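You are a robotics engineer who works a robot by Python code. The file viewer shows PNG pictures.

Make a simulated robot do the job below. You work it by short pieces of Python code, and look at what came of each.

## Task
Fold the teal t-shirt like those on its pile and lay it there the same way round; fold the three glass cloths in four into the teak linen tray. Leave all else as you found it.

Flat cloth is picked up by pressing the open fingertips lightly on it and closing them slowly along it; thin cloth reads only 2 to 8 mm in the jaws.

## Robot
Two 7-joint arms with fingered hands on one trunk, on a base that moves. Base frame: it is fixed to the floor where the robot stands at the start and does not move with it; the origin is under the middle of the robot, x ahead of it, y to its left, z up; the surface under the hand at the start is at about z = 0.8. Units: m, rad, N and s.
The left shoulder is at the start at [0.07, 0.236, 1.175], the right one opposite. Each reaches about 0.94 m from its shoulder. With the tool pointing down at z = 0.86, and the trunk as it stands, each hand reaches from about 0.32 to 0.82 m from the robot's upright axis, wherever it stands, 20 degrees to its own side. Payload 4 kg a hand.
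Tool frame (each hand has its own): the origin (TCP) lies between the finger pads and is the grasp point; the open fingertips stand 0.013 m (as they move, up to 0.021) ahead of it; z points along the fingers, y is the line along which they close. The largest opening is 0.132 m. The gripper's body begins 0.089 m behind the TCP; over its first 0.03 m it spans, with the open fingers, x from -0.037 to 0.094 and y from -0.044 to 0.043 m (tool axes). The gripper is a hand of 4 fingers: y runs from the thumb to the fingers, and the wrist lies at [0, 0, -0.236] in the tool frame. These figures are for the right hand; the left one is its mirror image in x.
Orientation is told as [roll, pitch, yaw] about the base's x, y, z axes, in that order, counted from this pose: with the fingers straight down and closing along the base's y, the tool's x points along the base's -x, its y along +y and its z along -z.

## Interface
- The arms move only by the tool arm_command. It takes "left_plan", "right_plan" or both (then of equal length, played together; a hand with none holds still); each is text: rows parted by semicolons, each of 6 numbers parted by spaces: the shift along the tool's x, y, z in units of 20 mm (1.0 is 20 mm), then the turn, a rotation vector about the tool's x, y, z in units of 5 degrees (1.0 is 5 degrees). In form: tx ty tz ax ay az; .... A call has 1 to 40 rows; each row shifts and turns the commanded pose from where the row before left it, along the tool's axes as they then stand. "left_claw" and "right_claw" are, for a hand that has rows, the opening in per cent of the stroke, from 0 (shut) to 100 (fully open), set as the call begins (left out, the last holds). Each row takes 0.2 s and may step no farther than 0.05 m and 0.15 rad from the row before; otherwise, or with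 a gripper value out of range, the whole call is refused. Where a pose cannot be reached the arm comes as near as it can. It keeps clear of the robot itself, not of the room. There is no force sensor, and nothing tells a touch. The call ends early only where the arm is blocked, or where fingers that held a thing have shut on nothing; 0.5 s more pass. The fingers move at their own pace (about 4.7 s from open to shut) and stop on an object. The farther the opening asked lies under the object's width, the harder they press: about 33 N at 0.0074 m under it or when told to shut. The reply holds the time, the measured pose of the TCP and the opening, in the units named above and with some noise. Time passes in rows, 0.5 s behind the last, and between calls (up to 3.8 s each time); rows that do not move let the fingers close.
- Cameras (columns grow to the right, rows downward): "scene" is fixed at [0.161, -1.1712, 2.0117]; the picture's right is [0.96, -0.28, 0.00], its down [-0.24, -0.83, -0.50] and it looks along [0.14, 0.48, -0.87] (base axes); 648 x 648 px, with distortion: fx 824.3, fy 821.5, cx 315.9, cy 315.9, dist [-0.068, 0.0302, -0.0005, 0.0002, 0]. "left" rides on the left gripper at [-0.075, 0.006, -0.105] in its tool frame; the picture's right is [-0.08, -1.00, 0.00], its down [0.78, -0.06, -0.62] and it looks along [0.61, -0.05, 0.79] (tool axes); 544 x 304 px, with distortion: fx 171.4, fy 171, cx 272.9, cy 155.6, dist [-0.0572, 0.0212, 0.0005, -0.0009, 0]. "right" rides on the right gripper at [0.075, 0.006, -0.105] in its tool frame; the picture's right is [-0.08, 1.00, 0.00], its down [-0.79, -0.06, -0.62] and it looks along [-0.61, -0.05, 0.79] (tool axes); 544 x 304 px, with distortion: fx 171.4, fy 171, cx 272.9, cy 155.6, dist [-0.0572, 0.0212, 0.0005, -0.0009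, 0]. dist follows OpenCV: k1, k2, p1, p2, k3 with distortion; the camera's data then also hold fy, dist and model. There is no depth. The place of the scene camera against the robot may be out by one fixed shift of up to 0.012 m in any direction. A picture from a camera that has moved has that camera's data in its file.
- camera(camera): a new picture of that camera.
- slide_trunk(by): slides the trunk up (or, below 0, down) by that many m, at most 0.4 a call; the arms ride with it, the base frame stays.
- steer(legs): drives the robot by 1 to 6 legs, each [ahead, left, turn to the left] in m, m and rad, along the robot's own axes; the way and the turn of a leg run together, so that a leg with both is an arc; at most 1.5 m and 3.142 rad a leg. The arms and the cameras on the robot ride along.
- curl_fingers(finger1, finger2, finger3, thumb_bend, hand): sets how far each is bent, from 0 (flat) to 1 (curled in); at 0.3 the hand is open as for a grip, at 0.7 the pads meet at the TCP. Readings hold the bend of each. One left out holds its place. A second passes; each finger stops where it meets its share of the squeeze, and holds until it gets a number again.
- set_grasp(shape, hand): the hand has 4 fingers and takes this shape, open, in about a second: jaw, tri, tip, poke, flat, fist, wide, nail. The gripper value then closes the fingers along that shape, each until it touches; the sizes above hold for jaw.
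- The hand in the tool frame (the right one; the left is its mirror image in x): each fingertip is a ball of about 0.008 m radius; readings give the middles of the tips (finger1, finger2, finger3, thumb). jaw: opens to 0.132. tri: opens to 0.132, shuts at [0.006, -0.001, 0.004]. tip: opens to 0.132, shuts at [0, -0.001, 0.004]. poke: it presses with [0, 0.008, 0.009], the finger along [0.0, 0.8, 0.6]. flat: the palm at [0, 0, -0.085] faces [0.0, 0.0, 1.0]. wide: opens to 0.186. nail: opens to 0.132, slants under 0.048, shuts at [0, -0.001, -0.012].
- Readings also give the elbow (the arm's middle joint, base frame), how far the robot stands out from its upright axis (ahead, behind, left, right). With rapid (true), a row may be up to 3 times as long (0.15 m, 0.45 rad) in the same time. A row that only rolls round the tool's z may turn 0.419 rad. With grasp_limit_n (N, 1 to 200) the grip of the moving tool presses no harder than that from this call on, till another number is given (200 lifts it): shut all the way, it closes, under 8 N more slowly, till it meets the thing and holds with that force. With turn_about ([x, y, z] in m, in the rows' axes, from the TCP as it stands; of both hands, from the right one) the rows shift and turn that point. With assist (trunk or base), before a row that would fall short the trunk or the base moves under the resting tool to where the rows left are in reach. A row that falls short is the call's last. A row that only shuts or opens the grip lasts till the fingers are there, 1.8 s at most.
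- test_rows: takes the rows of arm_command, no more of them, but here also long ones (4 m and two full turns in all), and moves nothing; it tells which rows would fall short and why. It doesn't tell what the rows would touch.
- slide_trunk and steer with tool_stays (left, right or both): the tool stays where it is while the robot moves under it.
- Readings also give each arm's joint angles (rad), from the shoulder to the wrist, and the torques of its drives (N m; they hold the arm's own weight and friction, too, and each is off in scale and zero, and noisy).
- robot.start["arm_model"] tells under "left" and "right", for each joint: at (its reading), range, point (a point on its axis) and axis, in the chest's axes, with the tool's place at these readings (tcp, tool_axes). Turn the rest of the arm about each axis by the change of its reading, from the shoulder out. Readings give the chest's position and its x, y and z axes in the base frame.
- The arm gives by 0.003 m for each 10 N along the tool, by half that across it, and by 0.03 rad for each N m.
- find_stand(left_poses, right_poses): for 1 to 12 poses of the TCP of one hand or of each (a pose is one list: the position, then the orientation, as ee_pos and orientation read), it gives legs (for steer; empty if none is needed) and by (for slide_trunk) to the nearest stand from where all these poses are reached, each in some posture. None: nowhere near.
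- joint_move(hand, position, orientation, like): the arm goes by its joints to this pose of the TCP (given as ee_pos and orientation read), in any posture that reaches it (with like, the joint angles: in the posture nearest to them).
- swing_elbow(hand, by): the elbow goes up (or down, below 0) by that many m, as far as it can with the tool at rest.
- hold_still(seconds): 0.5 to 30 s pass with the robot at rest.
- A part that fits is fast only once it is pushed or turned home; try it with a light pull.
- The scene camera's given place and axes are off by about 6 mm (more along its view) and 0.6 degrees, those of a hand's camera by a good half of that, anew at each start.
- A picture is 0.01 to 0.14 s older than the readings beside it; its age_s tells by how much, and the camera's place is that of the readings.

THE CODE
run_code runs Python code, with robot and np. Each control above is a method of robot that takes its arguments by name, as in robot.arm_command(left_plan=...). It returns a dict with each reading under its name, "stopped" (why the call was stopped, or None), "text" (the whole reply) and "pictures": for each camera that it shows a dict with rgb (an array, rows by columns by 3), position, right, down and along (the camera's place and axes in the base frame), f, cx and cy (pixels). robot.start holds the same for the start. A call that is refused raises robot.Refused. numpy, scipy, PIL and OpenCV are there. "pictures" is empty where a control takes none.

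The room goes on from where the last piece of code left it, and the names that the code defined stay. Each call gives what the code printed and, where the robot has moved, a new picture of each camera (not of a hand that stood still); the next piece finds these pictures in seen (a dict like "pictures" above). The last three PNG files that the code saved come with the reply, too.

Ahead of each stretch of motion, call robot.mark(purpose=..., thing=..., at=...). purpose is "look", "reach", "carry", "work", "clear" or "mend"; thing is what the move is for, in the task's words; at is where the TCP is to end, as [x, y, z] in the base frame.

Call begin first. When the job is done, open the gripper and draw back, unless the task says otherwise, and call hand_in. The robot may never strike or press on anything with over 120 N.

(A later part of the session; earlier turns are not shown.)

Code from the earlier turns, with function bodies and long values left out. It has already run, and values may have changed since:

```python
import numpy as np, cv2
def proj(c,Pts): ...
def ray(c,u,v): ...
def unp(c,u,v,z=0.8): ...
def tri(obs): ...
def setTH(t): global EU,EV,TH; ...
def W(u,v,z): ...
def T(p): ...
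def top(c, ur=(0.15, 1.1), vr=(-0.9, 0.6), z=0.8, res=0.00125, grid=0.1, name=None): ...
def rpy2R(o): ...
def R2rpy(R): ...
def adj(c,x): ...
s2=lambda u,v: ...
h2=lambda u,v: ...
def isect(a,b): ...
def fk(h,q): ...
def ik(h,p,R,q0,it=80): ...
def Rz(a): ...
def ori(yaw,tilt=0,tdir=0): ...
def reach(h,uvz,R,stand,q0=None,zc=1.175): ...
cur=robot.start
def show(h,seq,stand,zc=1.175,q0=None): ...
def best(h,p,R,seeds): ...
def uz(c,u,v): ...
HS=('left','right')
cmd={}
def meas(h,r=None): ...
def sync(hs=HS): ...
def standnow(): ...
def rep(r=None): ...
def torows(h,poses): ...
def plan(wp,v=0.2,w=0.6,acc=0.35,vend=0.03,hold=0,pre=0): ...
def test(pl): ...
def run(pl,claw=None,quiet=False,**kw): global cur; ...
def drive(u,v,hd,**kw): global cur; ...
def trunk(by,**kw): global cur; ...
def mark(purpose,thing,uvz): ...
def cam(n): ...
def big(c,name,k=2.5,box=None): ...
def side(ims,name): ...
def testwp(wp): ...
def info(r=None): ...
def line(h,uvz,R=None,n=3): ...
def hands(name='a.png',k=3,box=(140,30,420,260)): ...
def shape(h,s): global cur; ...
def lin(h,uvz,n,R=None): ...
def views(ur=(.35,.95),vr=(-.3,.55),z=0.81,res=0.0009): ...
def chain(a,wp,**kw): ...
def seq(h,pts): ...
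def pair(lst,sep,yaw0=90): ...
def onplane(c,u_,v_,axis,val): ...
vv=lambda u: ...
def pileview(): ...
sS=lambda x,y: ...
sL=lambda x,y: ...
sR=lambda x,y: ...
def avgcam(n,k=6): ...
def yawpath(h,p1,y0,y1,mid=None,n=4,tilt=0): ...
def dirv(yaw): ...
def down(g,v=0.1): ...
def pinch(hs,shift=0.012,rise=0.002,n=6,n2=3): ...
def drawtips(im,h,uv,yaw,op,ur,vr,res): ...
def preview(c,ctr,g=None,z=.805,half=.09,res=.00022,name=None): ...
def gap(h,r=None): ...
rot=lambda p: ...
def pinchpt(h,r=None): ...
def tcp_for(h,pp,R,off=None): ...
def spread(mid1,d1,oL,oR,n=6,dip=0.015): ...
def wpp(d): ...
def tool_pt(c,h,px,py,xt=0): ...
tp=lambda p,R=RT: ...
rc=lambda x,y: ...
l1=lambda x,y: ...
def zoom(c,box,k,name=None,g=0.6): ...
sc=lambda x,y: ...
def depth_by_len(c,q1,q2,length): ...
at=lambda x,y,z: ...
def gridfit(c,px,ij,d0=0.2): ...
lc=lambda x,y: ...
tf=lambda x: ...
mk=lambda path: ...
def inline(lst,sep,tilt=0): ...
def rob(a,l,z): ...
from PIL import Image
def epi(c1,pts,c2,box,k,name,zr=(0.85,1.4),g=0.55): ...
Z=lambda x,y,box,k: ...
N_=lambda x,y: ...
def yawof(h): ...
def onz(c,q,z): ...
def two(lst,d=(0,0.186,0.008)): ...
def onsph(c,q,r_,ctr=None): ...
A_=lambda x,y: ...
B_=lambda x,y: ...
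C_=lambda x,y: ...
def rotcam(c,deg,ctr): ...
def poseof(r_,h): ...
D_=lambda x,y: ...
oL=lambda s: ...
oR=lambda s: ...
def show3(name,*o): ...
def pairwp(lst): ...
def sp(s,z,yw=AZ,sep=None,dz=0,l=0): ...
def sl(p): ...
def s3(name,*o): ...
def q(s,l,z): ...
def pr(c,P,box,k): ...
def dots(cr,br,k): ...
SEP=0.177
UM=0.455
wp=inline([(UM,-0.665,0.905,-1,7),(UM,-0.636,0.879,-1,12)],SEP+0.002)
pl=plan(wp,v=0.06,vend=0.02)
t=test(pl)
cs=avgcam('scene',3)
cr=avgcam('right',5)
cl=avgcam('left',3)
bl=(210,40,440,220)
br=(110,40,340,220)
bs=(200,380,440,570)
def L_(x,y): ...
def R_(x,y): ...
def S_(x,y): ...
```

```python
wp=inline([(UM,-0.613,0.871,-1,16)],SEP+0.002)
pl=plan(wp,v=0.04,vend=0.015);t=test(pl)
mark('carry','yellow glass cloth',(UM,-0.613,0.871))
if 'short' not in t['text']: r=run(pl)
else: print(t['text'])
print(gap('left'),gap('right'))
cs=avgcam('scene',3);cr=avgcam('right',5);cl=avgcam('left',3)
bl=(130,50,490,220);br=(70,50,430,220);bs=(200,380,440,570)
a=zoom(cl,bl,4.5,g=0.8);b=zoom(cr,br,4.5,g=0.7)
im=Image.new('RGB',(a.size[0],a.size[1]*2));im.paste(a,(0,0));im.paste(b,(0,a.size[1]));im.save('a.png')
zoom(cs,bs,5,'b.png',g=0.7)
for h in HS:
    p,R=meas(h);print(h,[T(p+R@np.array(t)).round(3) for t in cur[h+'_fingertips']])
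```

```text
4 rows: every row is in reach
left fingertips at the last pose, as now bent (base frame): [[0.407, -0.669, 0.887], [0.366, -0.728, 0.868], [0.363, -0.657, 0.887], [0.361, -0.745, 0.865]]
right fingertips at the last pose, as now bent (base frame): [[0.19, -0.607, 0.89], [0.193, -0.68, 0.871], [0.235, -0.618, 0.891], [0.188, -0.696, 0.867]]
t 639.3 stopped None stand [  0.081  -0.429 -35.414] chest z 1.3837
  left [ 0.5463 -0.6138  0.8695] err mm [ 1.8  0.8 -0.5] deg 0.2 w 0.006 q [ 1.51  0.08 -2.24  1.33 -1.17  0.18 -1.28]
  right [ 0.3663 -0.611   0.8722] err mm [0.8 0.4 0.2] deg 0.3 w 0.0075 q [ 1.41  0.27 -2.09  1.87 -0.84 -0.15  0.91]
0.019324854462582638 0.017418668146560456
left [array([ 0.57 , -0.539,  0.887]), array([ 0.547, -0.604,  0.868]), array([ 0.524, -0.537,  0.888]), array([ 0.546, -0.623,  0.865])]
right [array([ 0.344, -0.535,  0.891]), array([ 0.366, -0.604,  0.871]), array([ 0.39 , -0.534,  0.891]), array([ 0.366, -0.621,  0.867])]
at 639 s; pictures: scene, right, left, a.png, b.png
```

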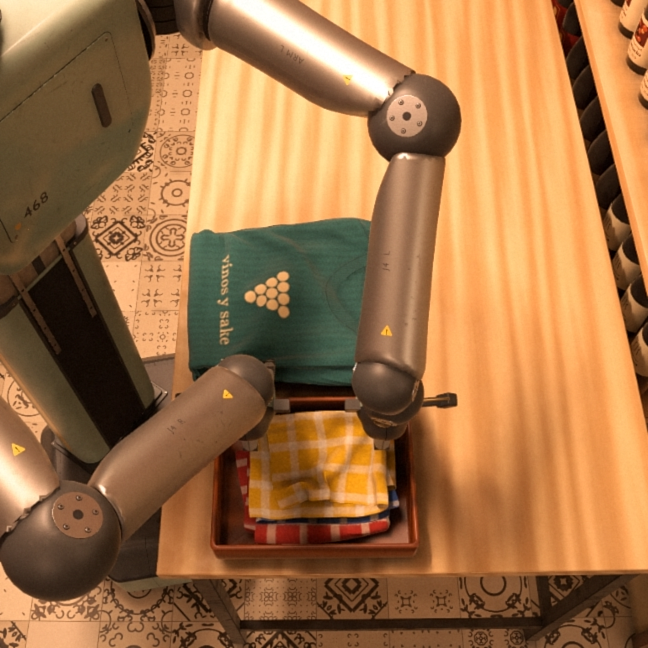

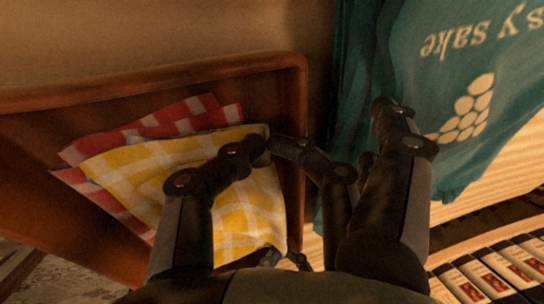

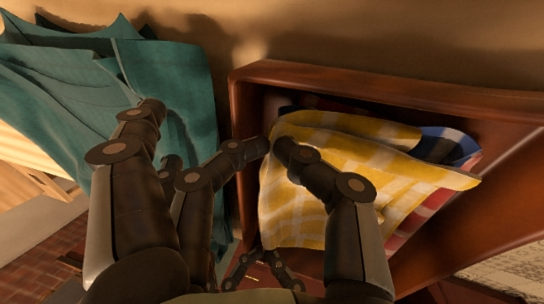

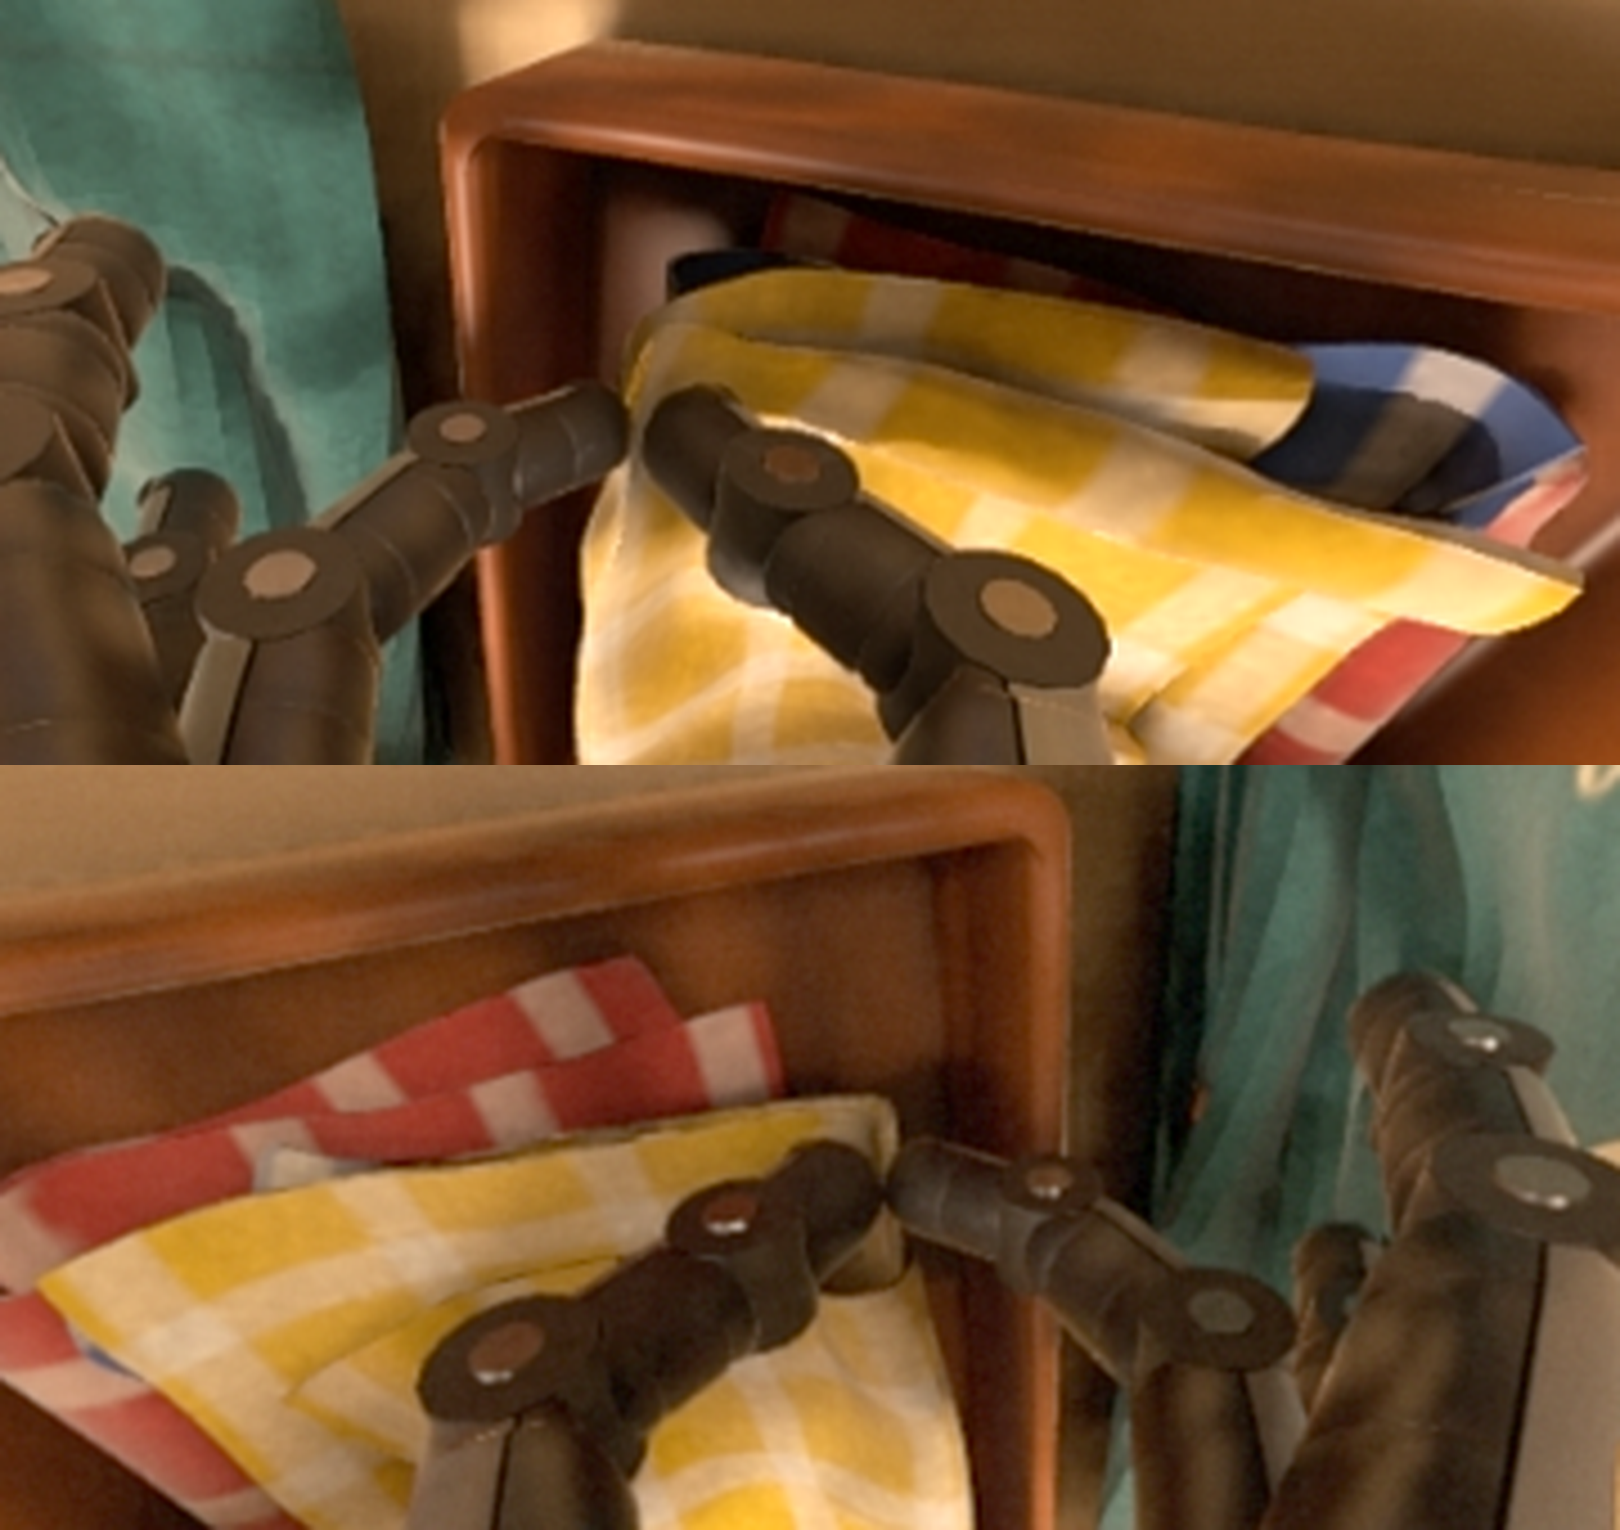

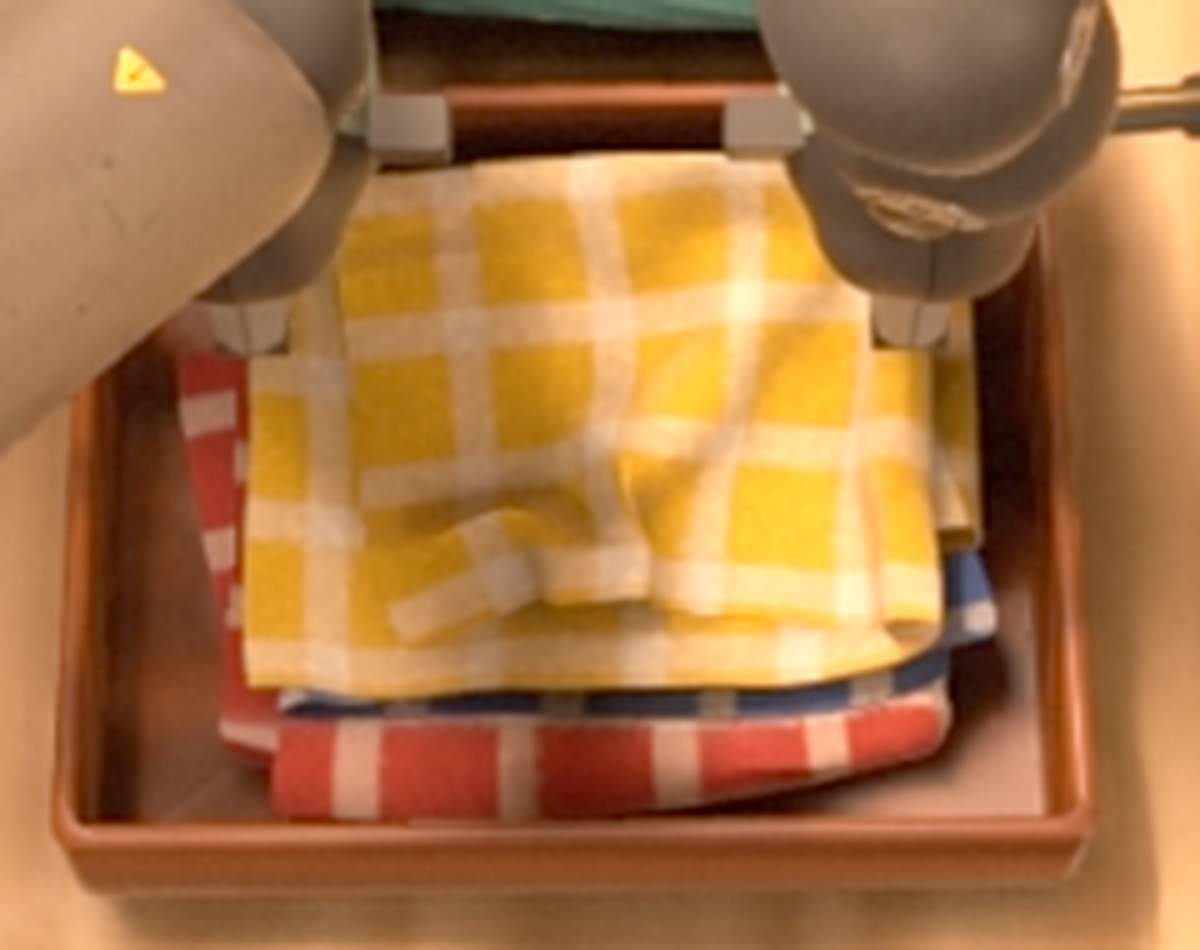

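```python
pL=T(cmd['left'][0]);pR=T(cmd['right'][0])
mark('clear','yellow glass cloth',pR+[0,0.006,0.006])
pl={'left':seq('left',[(tuple(pL+[0,0.006,0.006]),5),(tuple(pL+[0,0.006,0.006]),1)]),'right':seq('right',[(tuple(pR+[0,0.006,0.006]),5),(tuple(pR+[0,0.006,0.006]),1)])}
r=run(pl,claw={'left':0.032,'right':0.032})
cs=avgcam('scene',3);cr=avgcam('right',5);cl=avgcam('left',3)
a=zoom(cl,bl,4.5,g=0.8);b=zoom(cr,br,4.5,g=0.7)
im=Image.new('RGB',(a.size[0],a.size[1]*2));im.paste(a,(0,0));im.paste(b,(0,a.size[1]));im.save('a.png')
zoom(cs,bs,5,'b.png',g=0.7)
```

```text
t 640.7 stopped None stand [  0.081  -0.429 -35.414] chest z 1.3837
  left [ 0.5458 -0.6075  0.8755] err mm [ 1.3  1.1 -0.5] deg 0.2 w 0.0318 q [ 1.53  0.11 -2.23  1.37 -1.18  0.17 -1.26]
  right [ 0.3658 -0.6051  0.878 ] err mm [0.3 0.3 0. ] deg 0.3 w 0.032 q [ 1.41  0.26 -2.08  1.88 -0.85 -0.16  0.93]
at 641 s; pictures: scene, right, left, a.png, b.png
```

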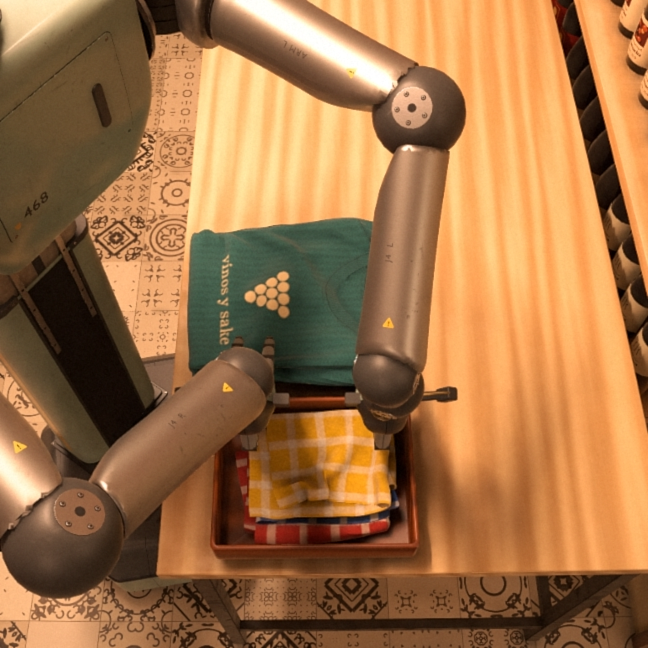

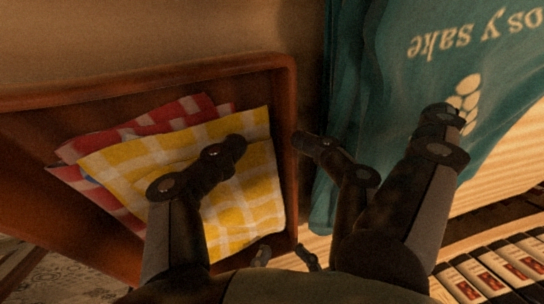

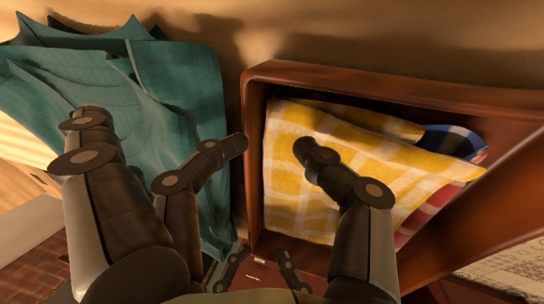

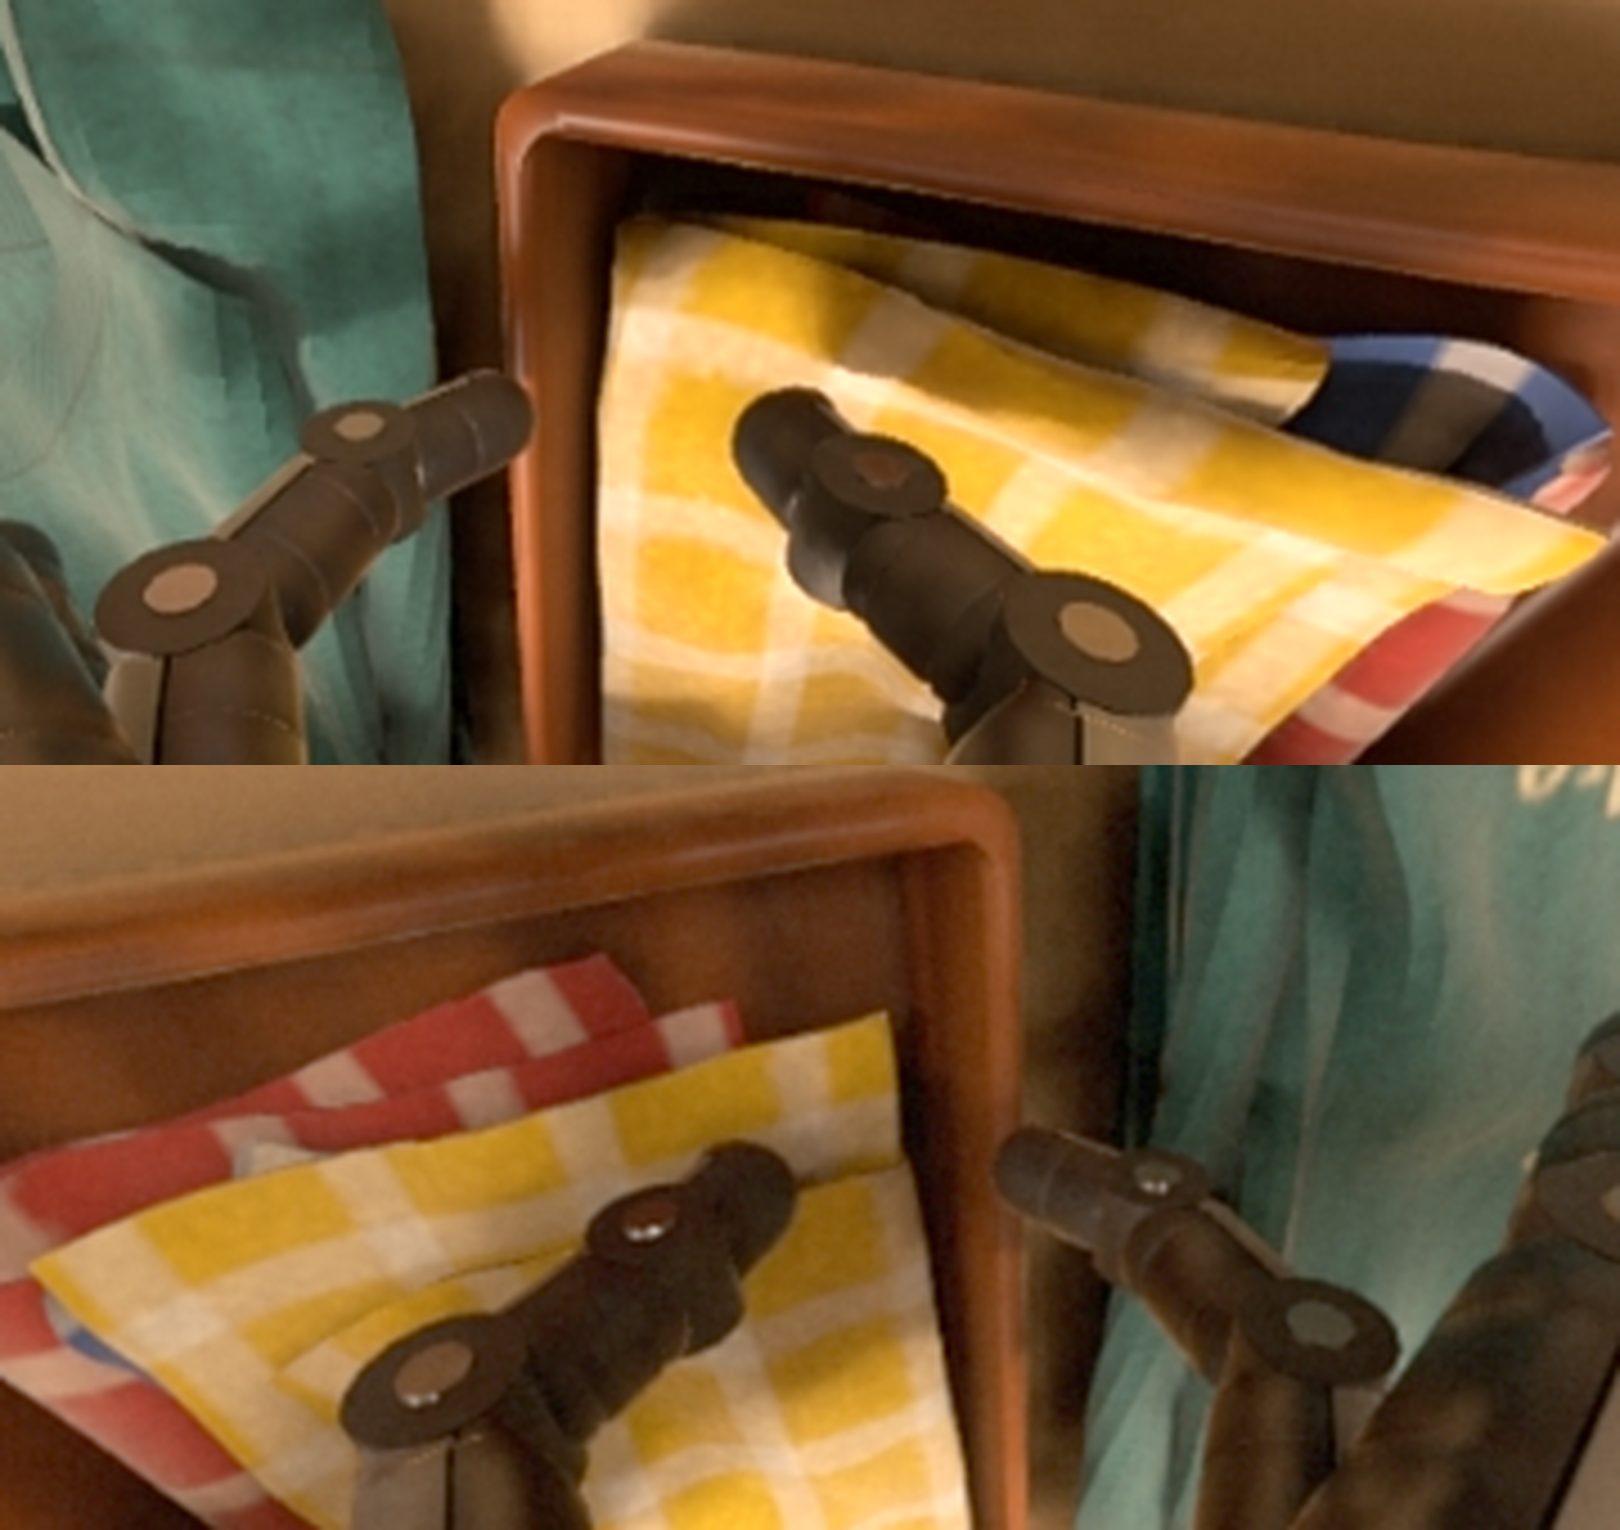

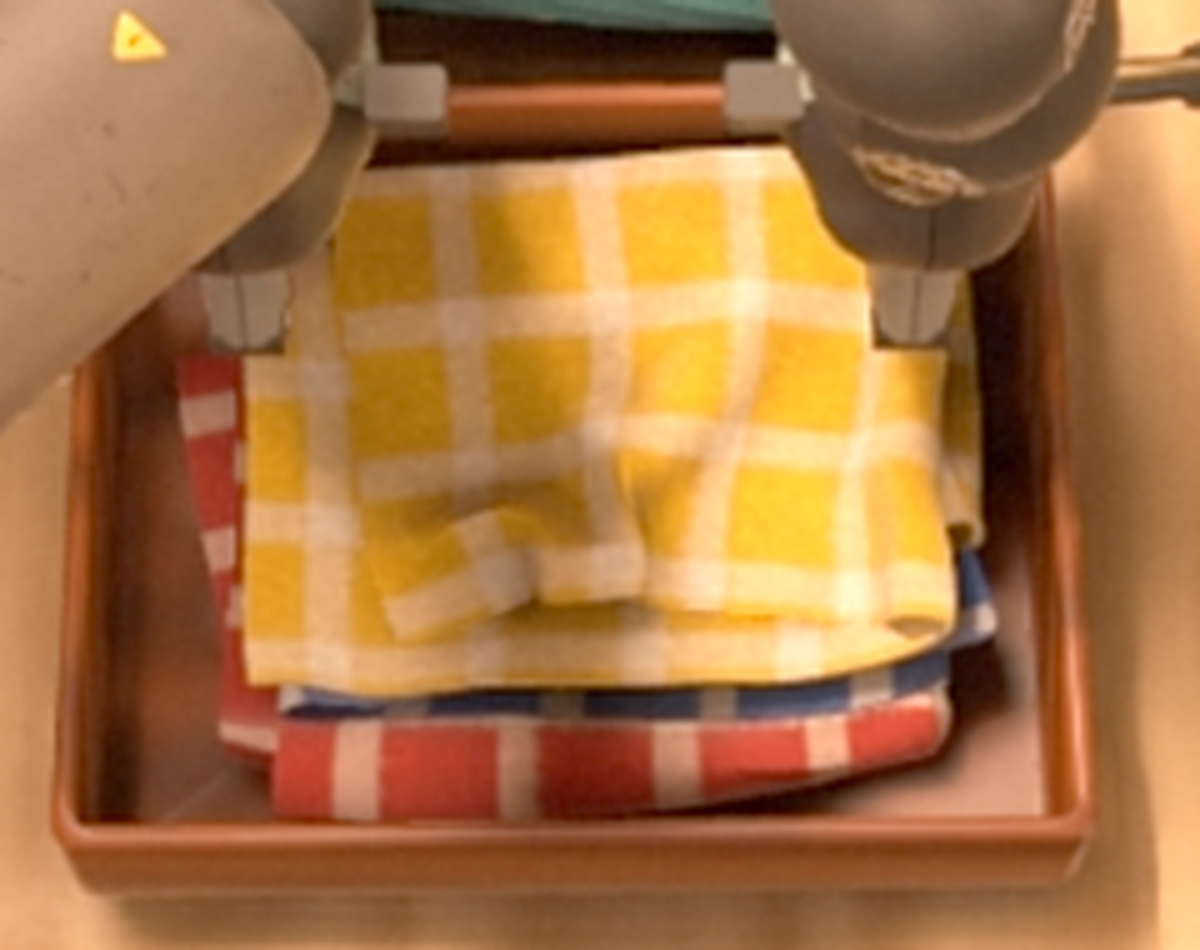

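```python
RR=ori(-40,10,50);RL=ori(-1,5,89)
th=np.array(cur['right_fingertips'][3]);print(th)
def thumb(p,R=None): R=RR if R is None else R;return (tcp_for('right',p,R,th),R)
pL=T(cmd['left'][0]);pR=T(cmd['right'][0])
mark('reach','yellow glass cloth',thumb((0.412,-0.728,0.89))[0])
pl=plan({'left':[(tuple(pL+[0.003,0,0.035]),ori(-1,13,89)),((0.60,-0.63,0.975),RL)],
         'right':[(tuple(pR+[0.003,-0.012,0.028]),ori(-6,15,84)),thumb((0.412,-0.728,0.89))]},v=0.12,vend=0.02)
t=test(pl)
if 'short' not in t['text']: r=run(pl)
else: print(t['text'])
cs=avgcam('scene',6);cr=avgcam('right',8);cl=avgcam('left',5)
bl=(220,50,420,220);br=(130,40,380,240);bs=(200,380,440,570)
zoom(cl,bl,7,'a.png',g=0.9);zoom(cr,br,6,'b.png',g=0.9);zoom(cs,bs,5,'c.png',g=0.8)
```

```text
[ 0.0006 -0.0254  0.0047]
9 rows: every row is in reach
left fingertips at the last pose, as now bent (base frame): [[0.464, -0.674, 0.996], [0.42, -0.742, 0.972], [0.42, -0.662, 0.995], [0.406, -0.79, 0.968]]
right fingertips at the last pose, as now bent (base frame): [[0.294, -0.722, 0.929], [0.245, -0.783, 0.898], [0.319, -0.76, 0.929], [0.205, -0.811, 0.891]]
t 643.0 stopped None stand [  0.081  -0.429 -35.414] chest z 1.3818
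  left [ 0.6016 -0.6283  0.9752] err mm [1.6 1.7 0.2] deg 0.2 w 0.0318 q [ 1.73  0.32 -2.13  1.54 -1.16  0.18 -1.34]
  right [ 0.4283 -0.7094  0.8989] err mm [ 0.3  0.4 -0.1] deg 0.1 w 0.032 q [ 1.46  0.38 -1.99  1.79 -0.96 -0.18  1.44]
at 643 s; pictures: scene, right, left, a.png, b.png, c.png
```

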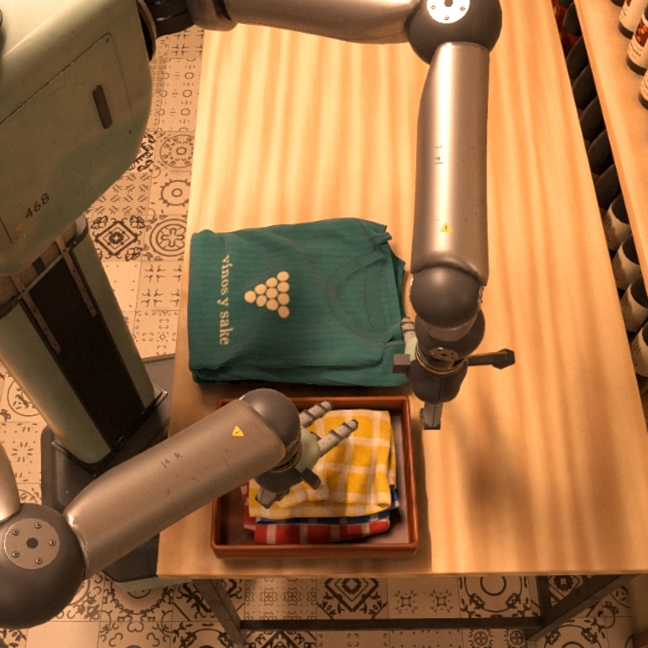

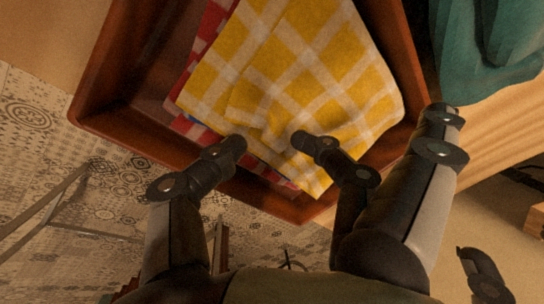

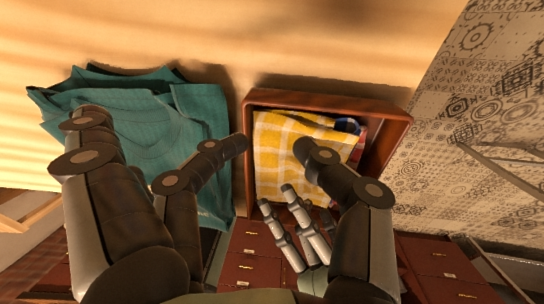

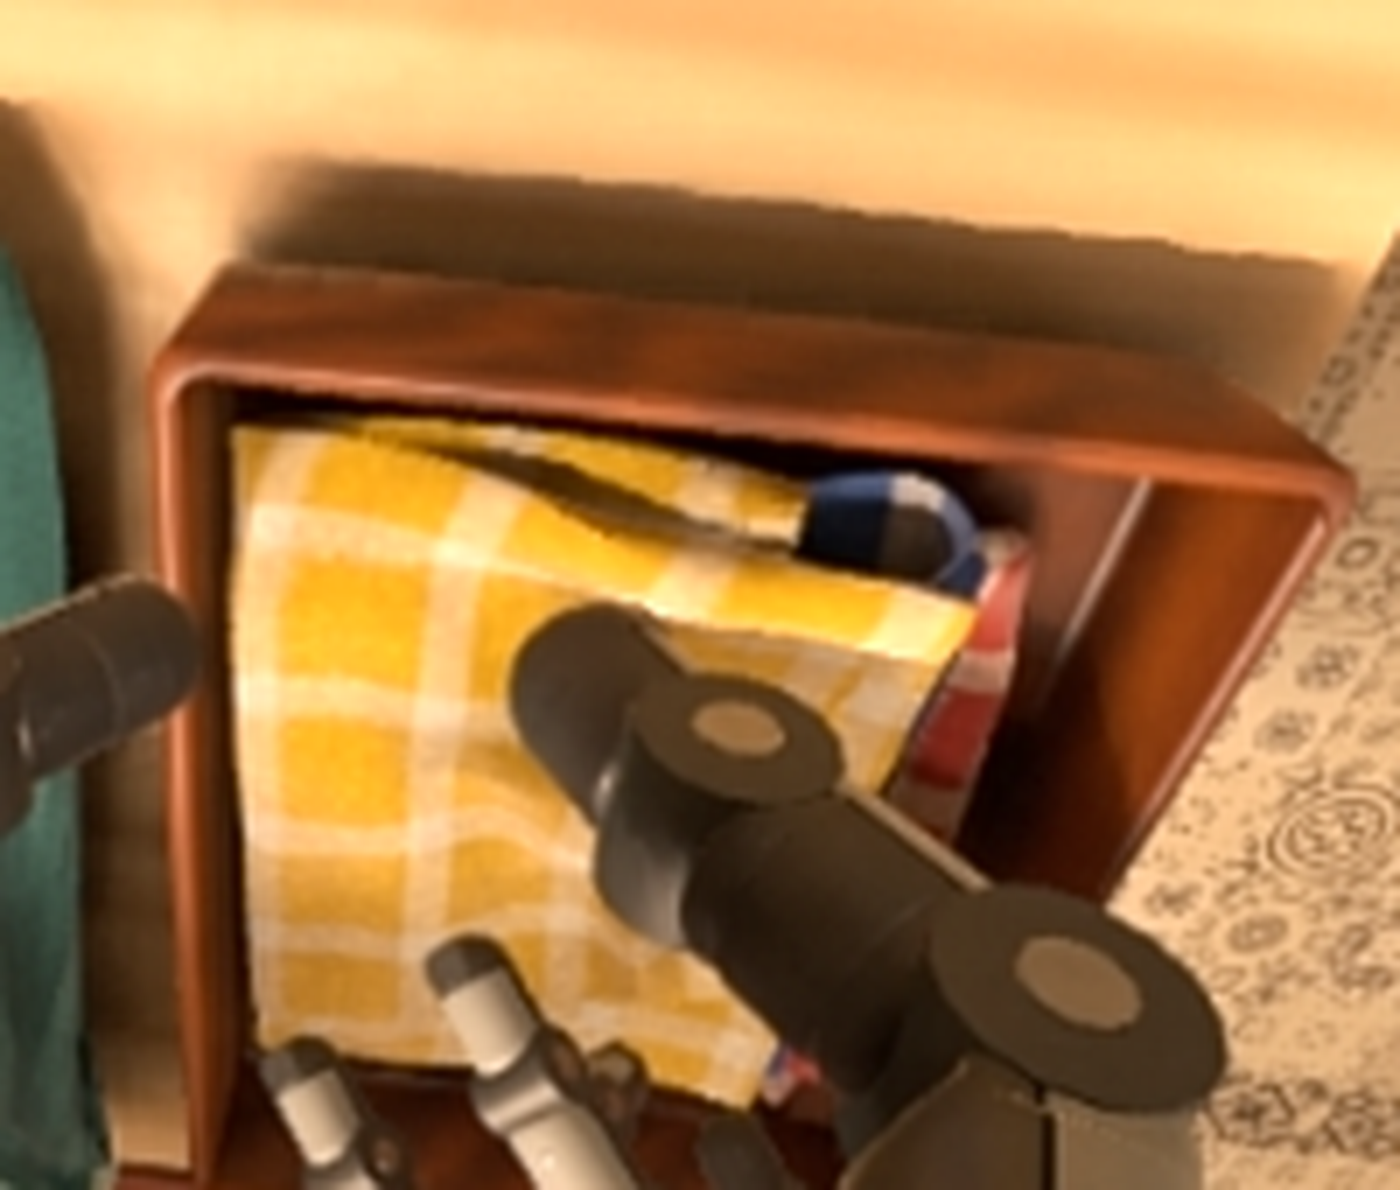

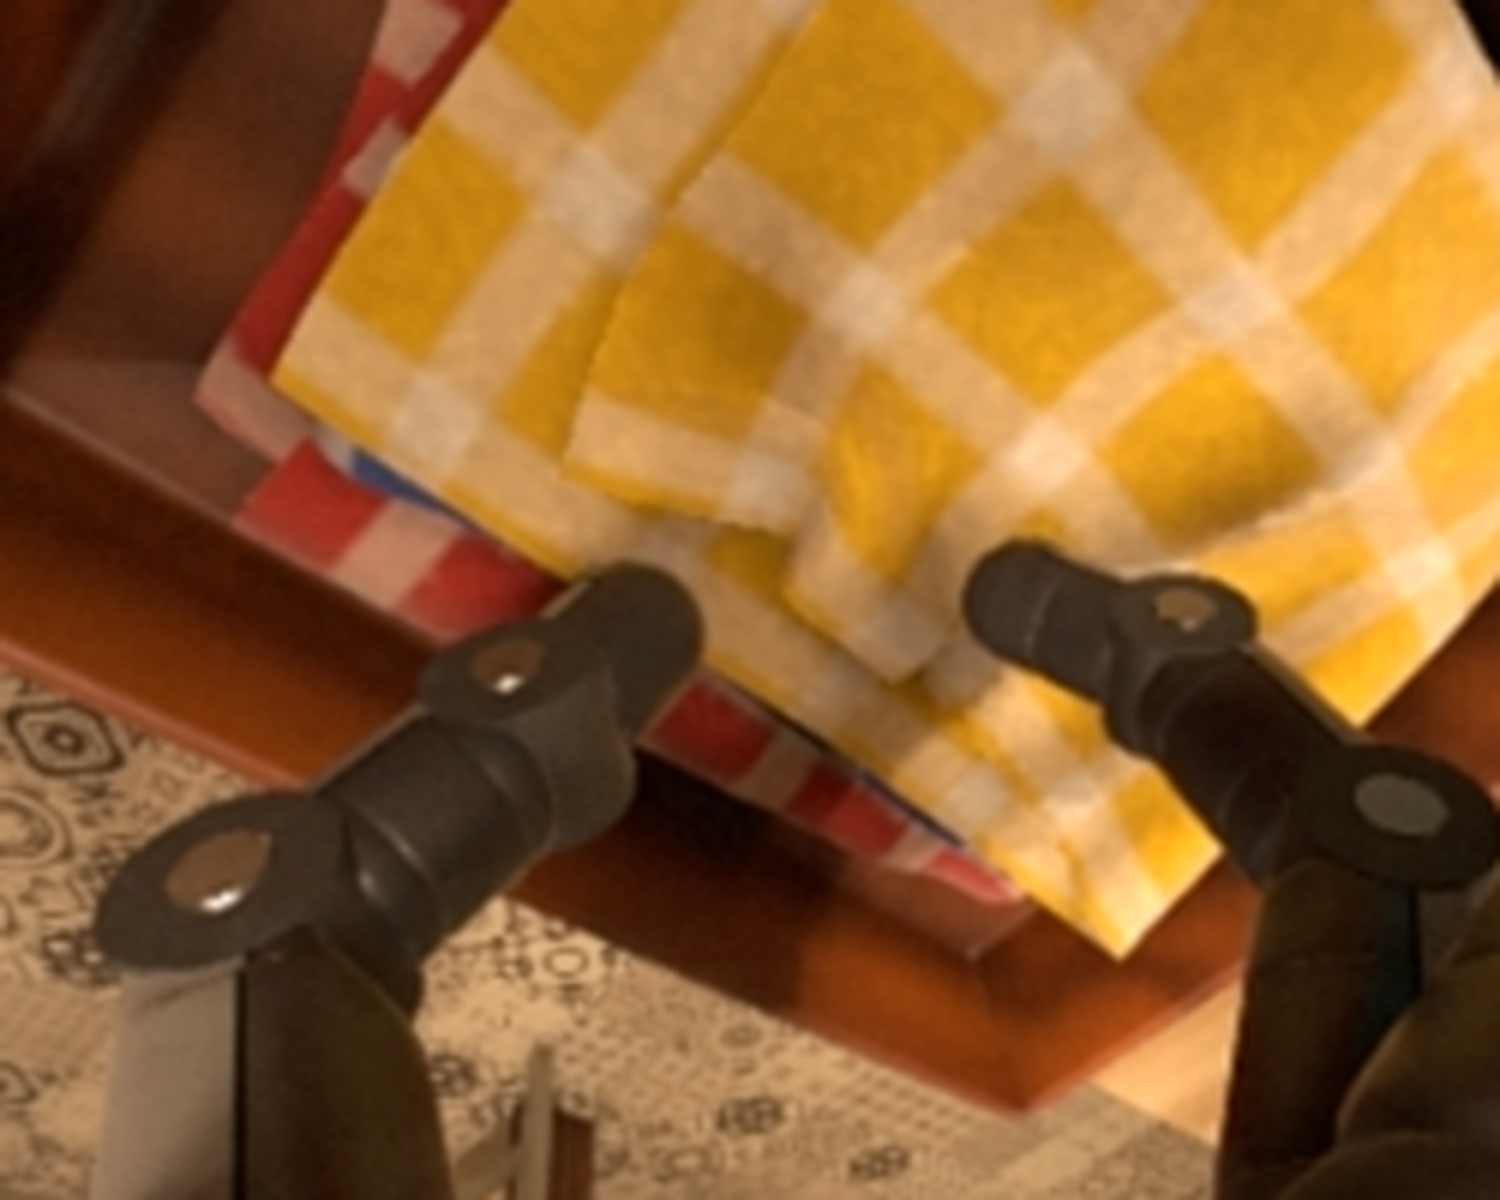

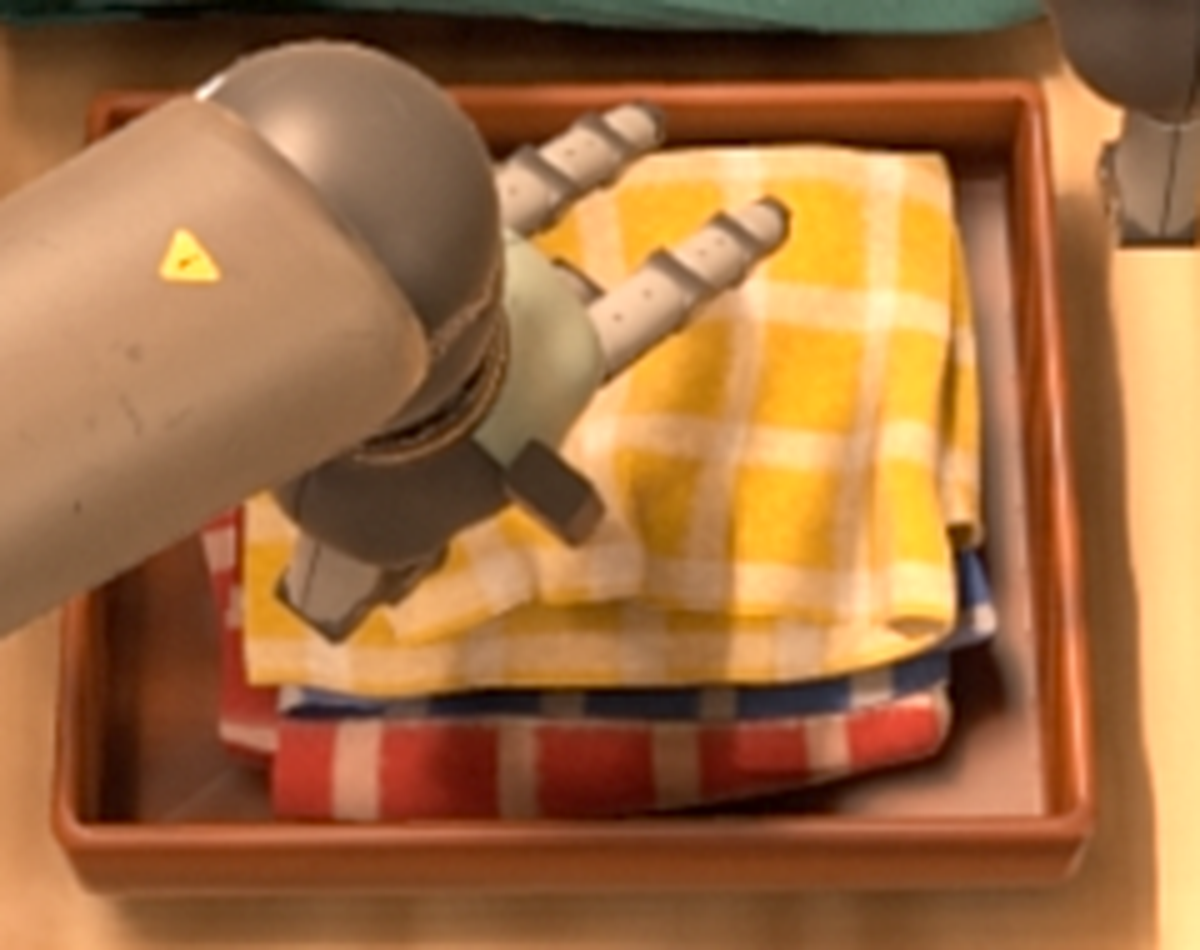

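```python
def L_(x,y): return (cl,*Z(x,y,bl,7))
def R_(x,y): return (cr,*Z(x,y,br,6))
def S_(x,y): return (cs,*Z(x,y,bs,5))
show3('outer corner',R_(562,475),S_(400,643))
show3('outer x1 #7',R_(765,485),S_(505,575))
show3('wave2 end',R_(905,685),S_(643,595))
show3('wave2 start',R_(785,598),S_(543,603))
show3('inner corner',R_(272,382),S_(250,684))
show3('inner x1 #7',R_(435,430),S_(328,665))
show3('inner x2 #7',R_(640,550),S_(485,660))
show3('far corner',R_(1120,960),S_(955,632))
show3('far corner LR',R_(1120,960),L_(975,603))
show3('x2 #6',R_(1045,455),S_(605,430))
show3('x3 #6',R_(1430,565),S_(745,298))
p,R=meas('right');print([T(p+R@np.array(t)).round(3) for t in cur['right_fingertips']])
```

```text
outer corner [ 0.4004 -0.7383  0.8375] [1.1 1.1]
outer x1 #7 [ 0.4297 -0.7178  0.8349] [0. 0.]
wave2 end [ 0.4708 -0.7277  0.8497] [1.3 1.3]
wave2 start [ 0.4418 -0.7291  0.8462] [1. 1.]
inner corner [ 0.3579 -0.7516  0.8414] [1.4 1.4]
inner x1 #7 [ 0.3801 -0.7448  0.8376] [1.5 1.5]
inner x2 #7 [ 0.423  -0.7429  0.8319] [1. 1.]
far corner [ 0.5584 -0.7443  0.865 ] [1. 1.]
far corner LR [ 0.5593 -0.743   0.8647] [0.7 0.7]
x2 #6 [ 0.4588 -0.6783  0.8458] [1.1 1.1]
x3 #6 [ 0.5008 -0.6474  0.8795] [1.6 1.6]
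[array([ 0.475, -0.619,  0.928]), array([ 0.443, -0.69 ,  0.898]), array([ 0.509, -0.65 ,  0.929]), array([ 0.412, -0.728,  0.89 ])]
at 643 s; pictures: none, as the robot has not moved
```

```python
RR=ori(-40,13,50)
mark('reach','yellow glass cloth',thumb((0.410,-0.724,0.839))[0])
pl=plan({'right':[thumb((0.410,-0.724,0.858)),thumb((0.410,-0.724,0.839))]},v=0.06,vend=0.01)
t=test(pl);tq0=np.array(cur['right_joint torques']);ft0=np.array(cur['right_fingertips'])
if 'short' not in t['text']: r=run(pl)
else: print(t['text'])
print(np.round(np.array(cur['right_joint torques'])-tq0,2),np.round((np.array(cur['right_fingertips'])-ft0)*1000,1))
cr=avgcam('right',8);cs=avgcam('scene',4)
br=(100,40,380,240);zoom(cr,br,5.5,'b.png',g=0.8)
p,R=meas('right');print([T(p+R@np.array(t)).round(3) for t in cur['right_fingertips']])
```

```text
5 rows: every row is in reach
right fingertips at the last pose, as now bent (base frame): [[0.291, -0.719, 0.884], [0.244, -0.779, 0.85], [0.317, -0.757, 0.884], [0.204, -0.807, 0.839]]
t 644.3 stopped None stand [  0.081  -0.429 -35.414] chest z 1.3808
  left [ 0.6015 -0.6282  0.975 ] err mm [1.5 1.8 0. ] deg 0.2 w 0.0318 q [ 1.73  0.32 -2.13  1.54 -1.16  0.18 -1.34]
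  right [ 0.4261 -0.7059  0.8492] err mm [ 0.4  0.3 -0.1] deg 0.3 w 0.032 q [ 1.36  0.38 -2.04  1.71 -0.82 -0.22  1.34]
[-0.8   1.36 -1.62  0.49  0.36  0.03 -0.11] [[0. 0. 0.]
 [0. 0. 0.]
 [0. 0. 0.]
 [0. 0. 0.]]
[array([ 0.471, -0.616,  0.883]), array([ 0.441, -0.687,  0.85 ]), array([ 0.506, -0.647,  0.884]), array([ 0.41 , -0.724,  0.839])]
at 644 s; pictures: scene, right, b.png
```

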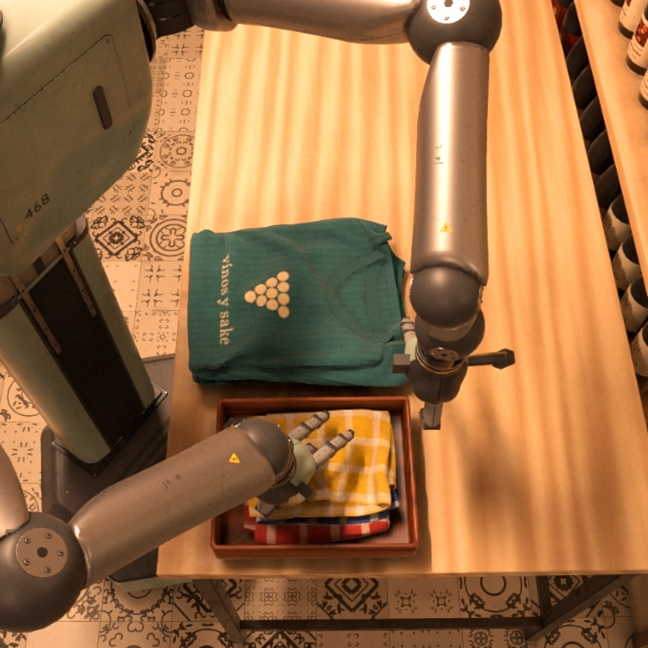

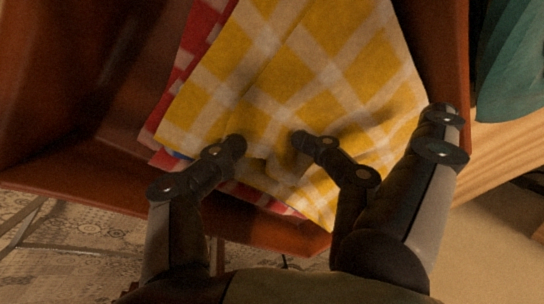

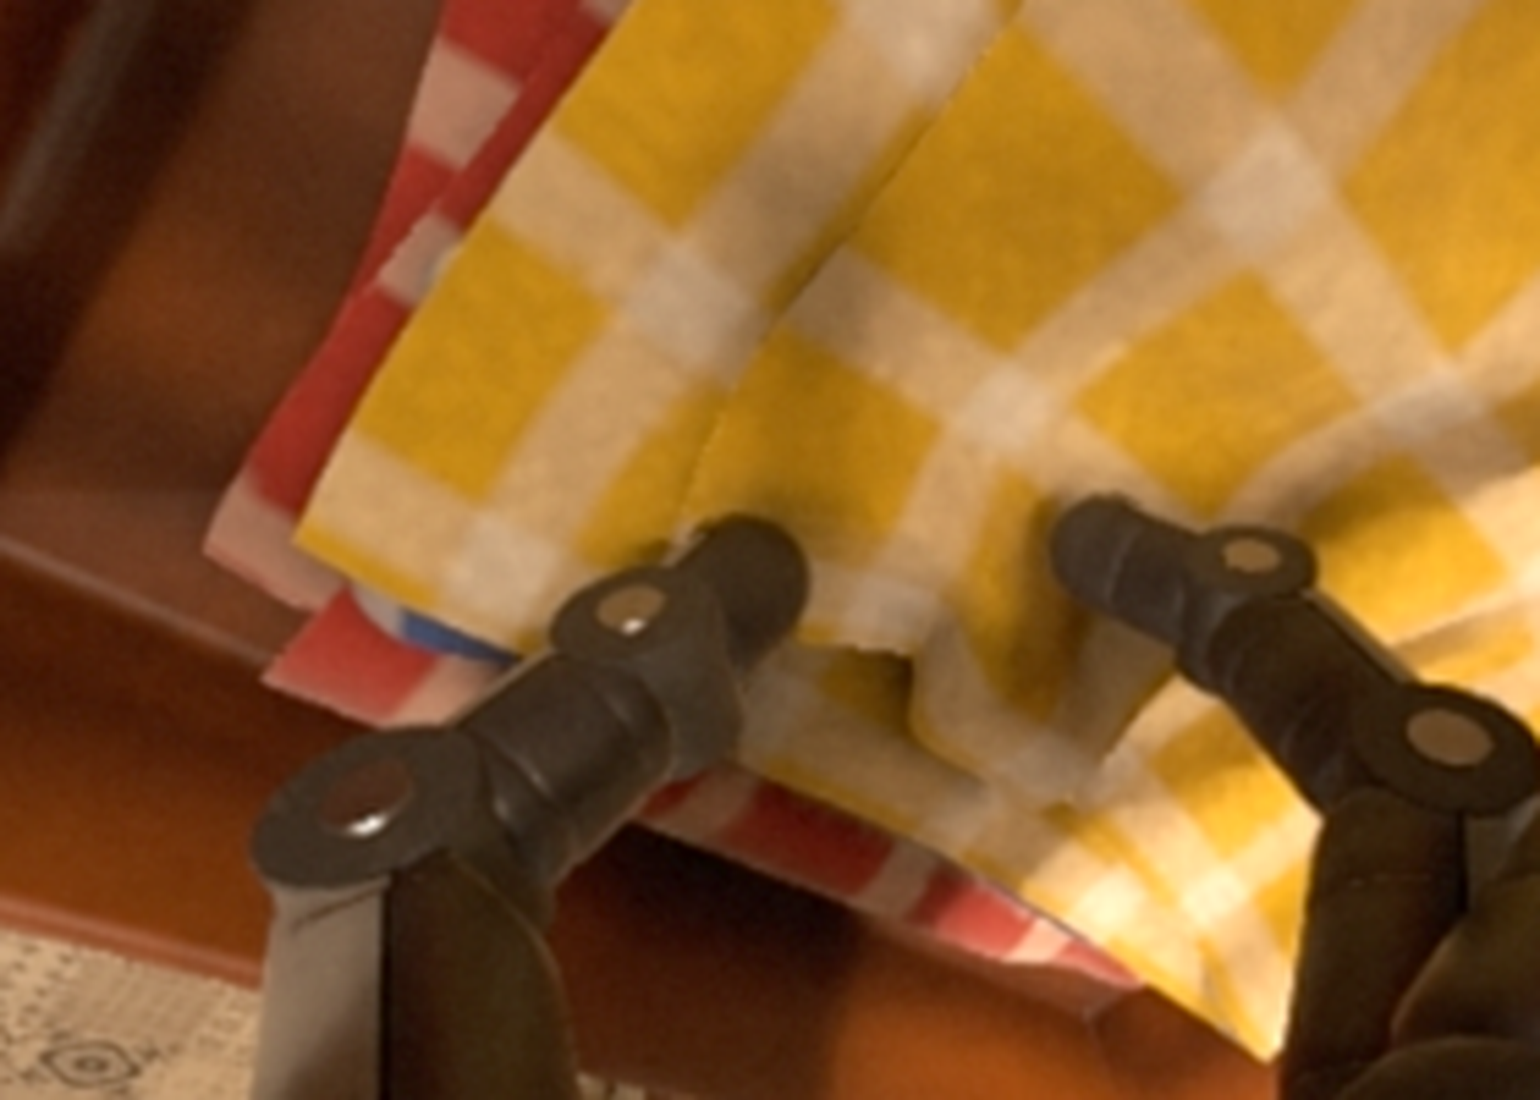

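```python
mark('work','yellow glass cloth',thumb((0.390,-0.733,0.8365))[0])
pl={'right':seq('right',[(thumb((0.409,-0.7245,0.836))[0],2),(thumb((0.390,-0.733,0.8365))[0],5)])}
r=run(pl)
print(np.round((np.array(cur['right_fingertips'])-ft0)*1000,1))
cr=avgcam('right',8);cs=avgcam('scene',4)
zoom(cr,br,5.5,'b.png',g=0.8);zoom(cs,bs,5,'c.png',g=0.8)
```

```text
t 646.0 stopped None stand [  0.081  -0.429 -35.414] chest z 1.3808
  left [ 0.6014 -0.6282  0.975 ] err mm [1.4 1.8 0. ] deg 0.2 w 0.0318 q [ 1.73  0.32 -2.13  1.54 -1.16  0.18 -1.34]
  right [ 0.4065 -0.7149  0.8469] err mm [0.9 0.4 0.1] deg 0.2 w 0.032 q [ 1.36  0.44 -2.06  1.76 -0.81 -0.25  1.32]
[[ 0.   0.   0. ]
 [ 0.   0.   0. ]
 [ 0.   0.   0. ]
 [-0.5 -0.7 -0.9]]
at 646 s; pictures: scene, right, b.png, c.png
```

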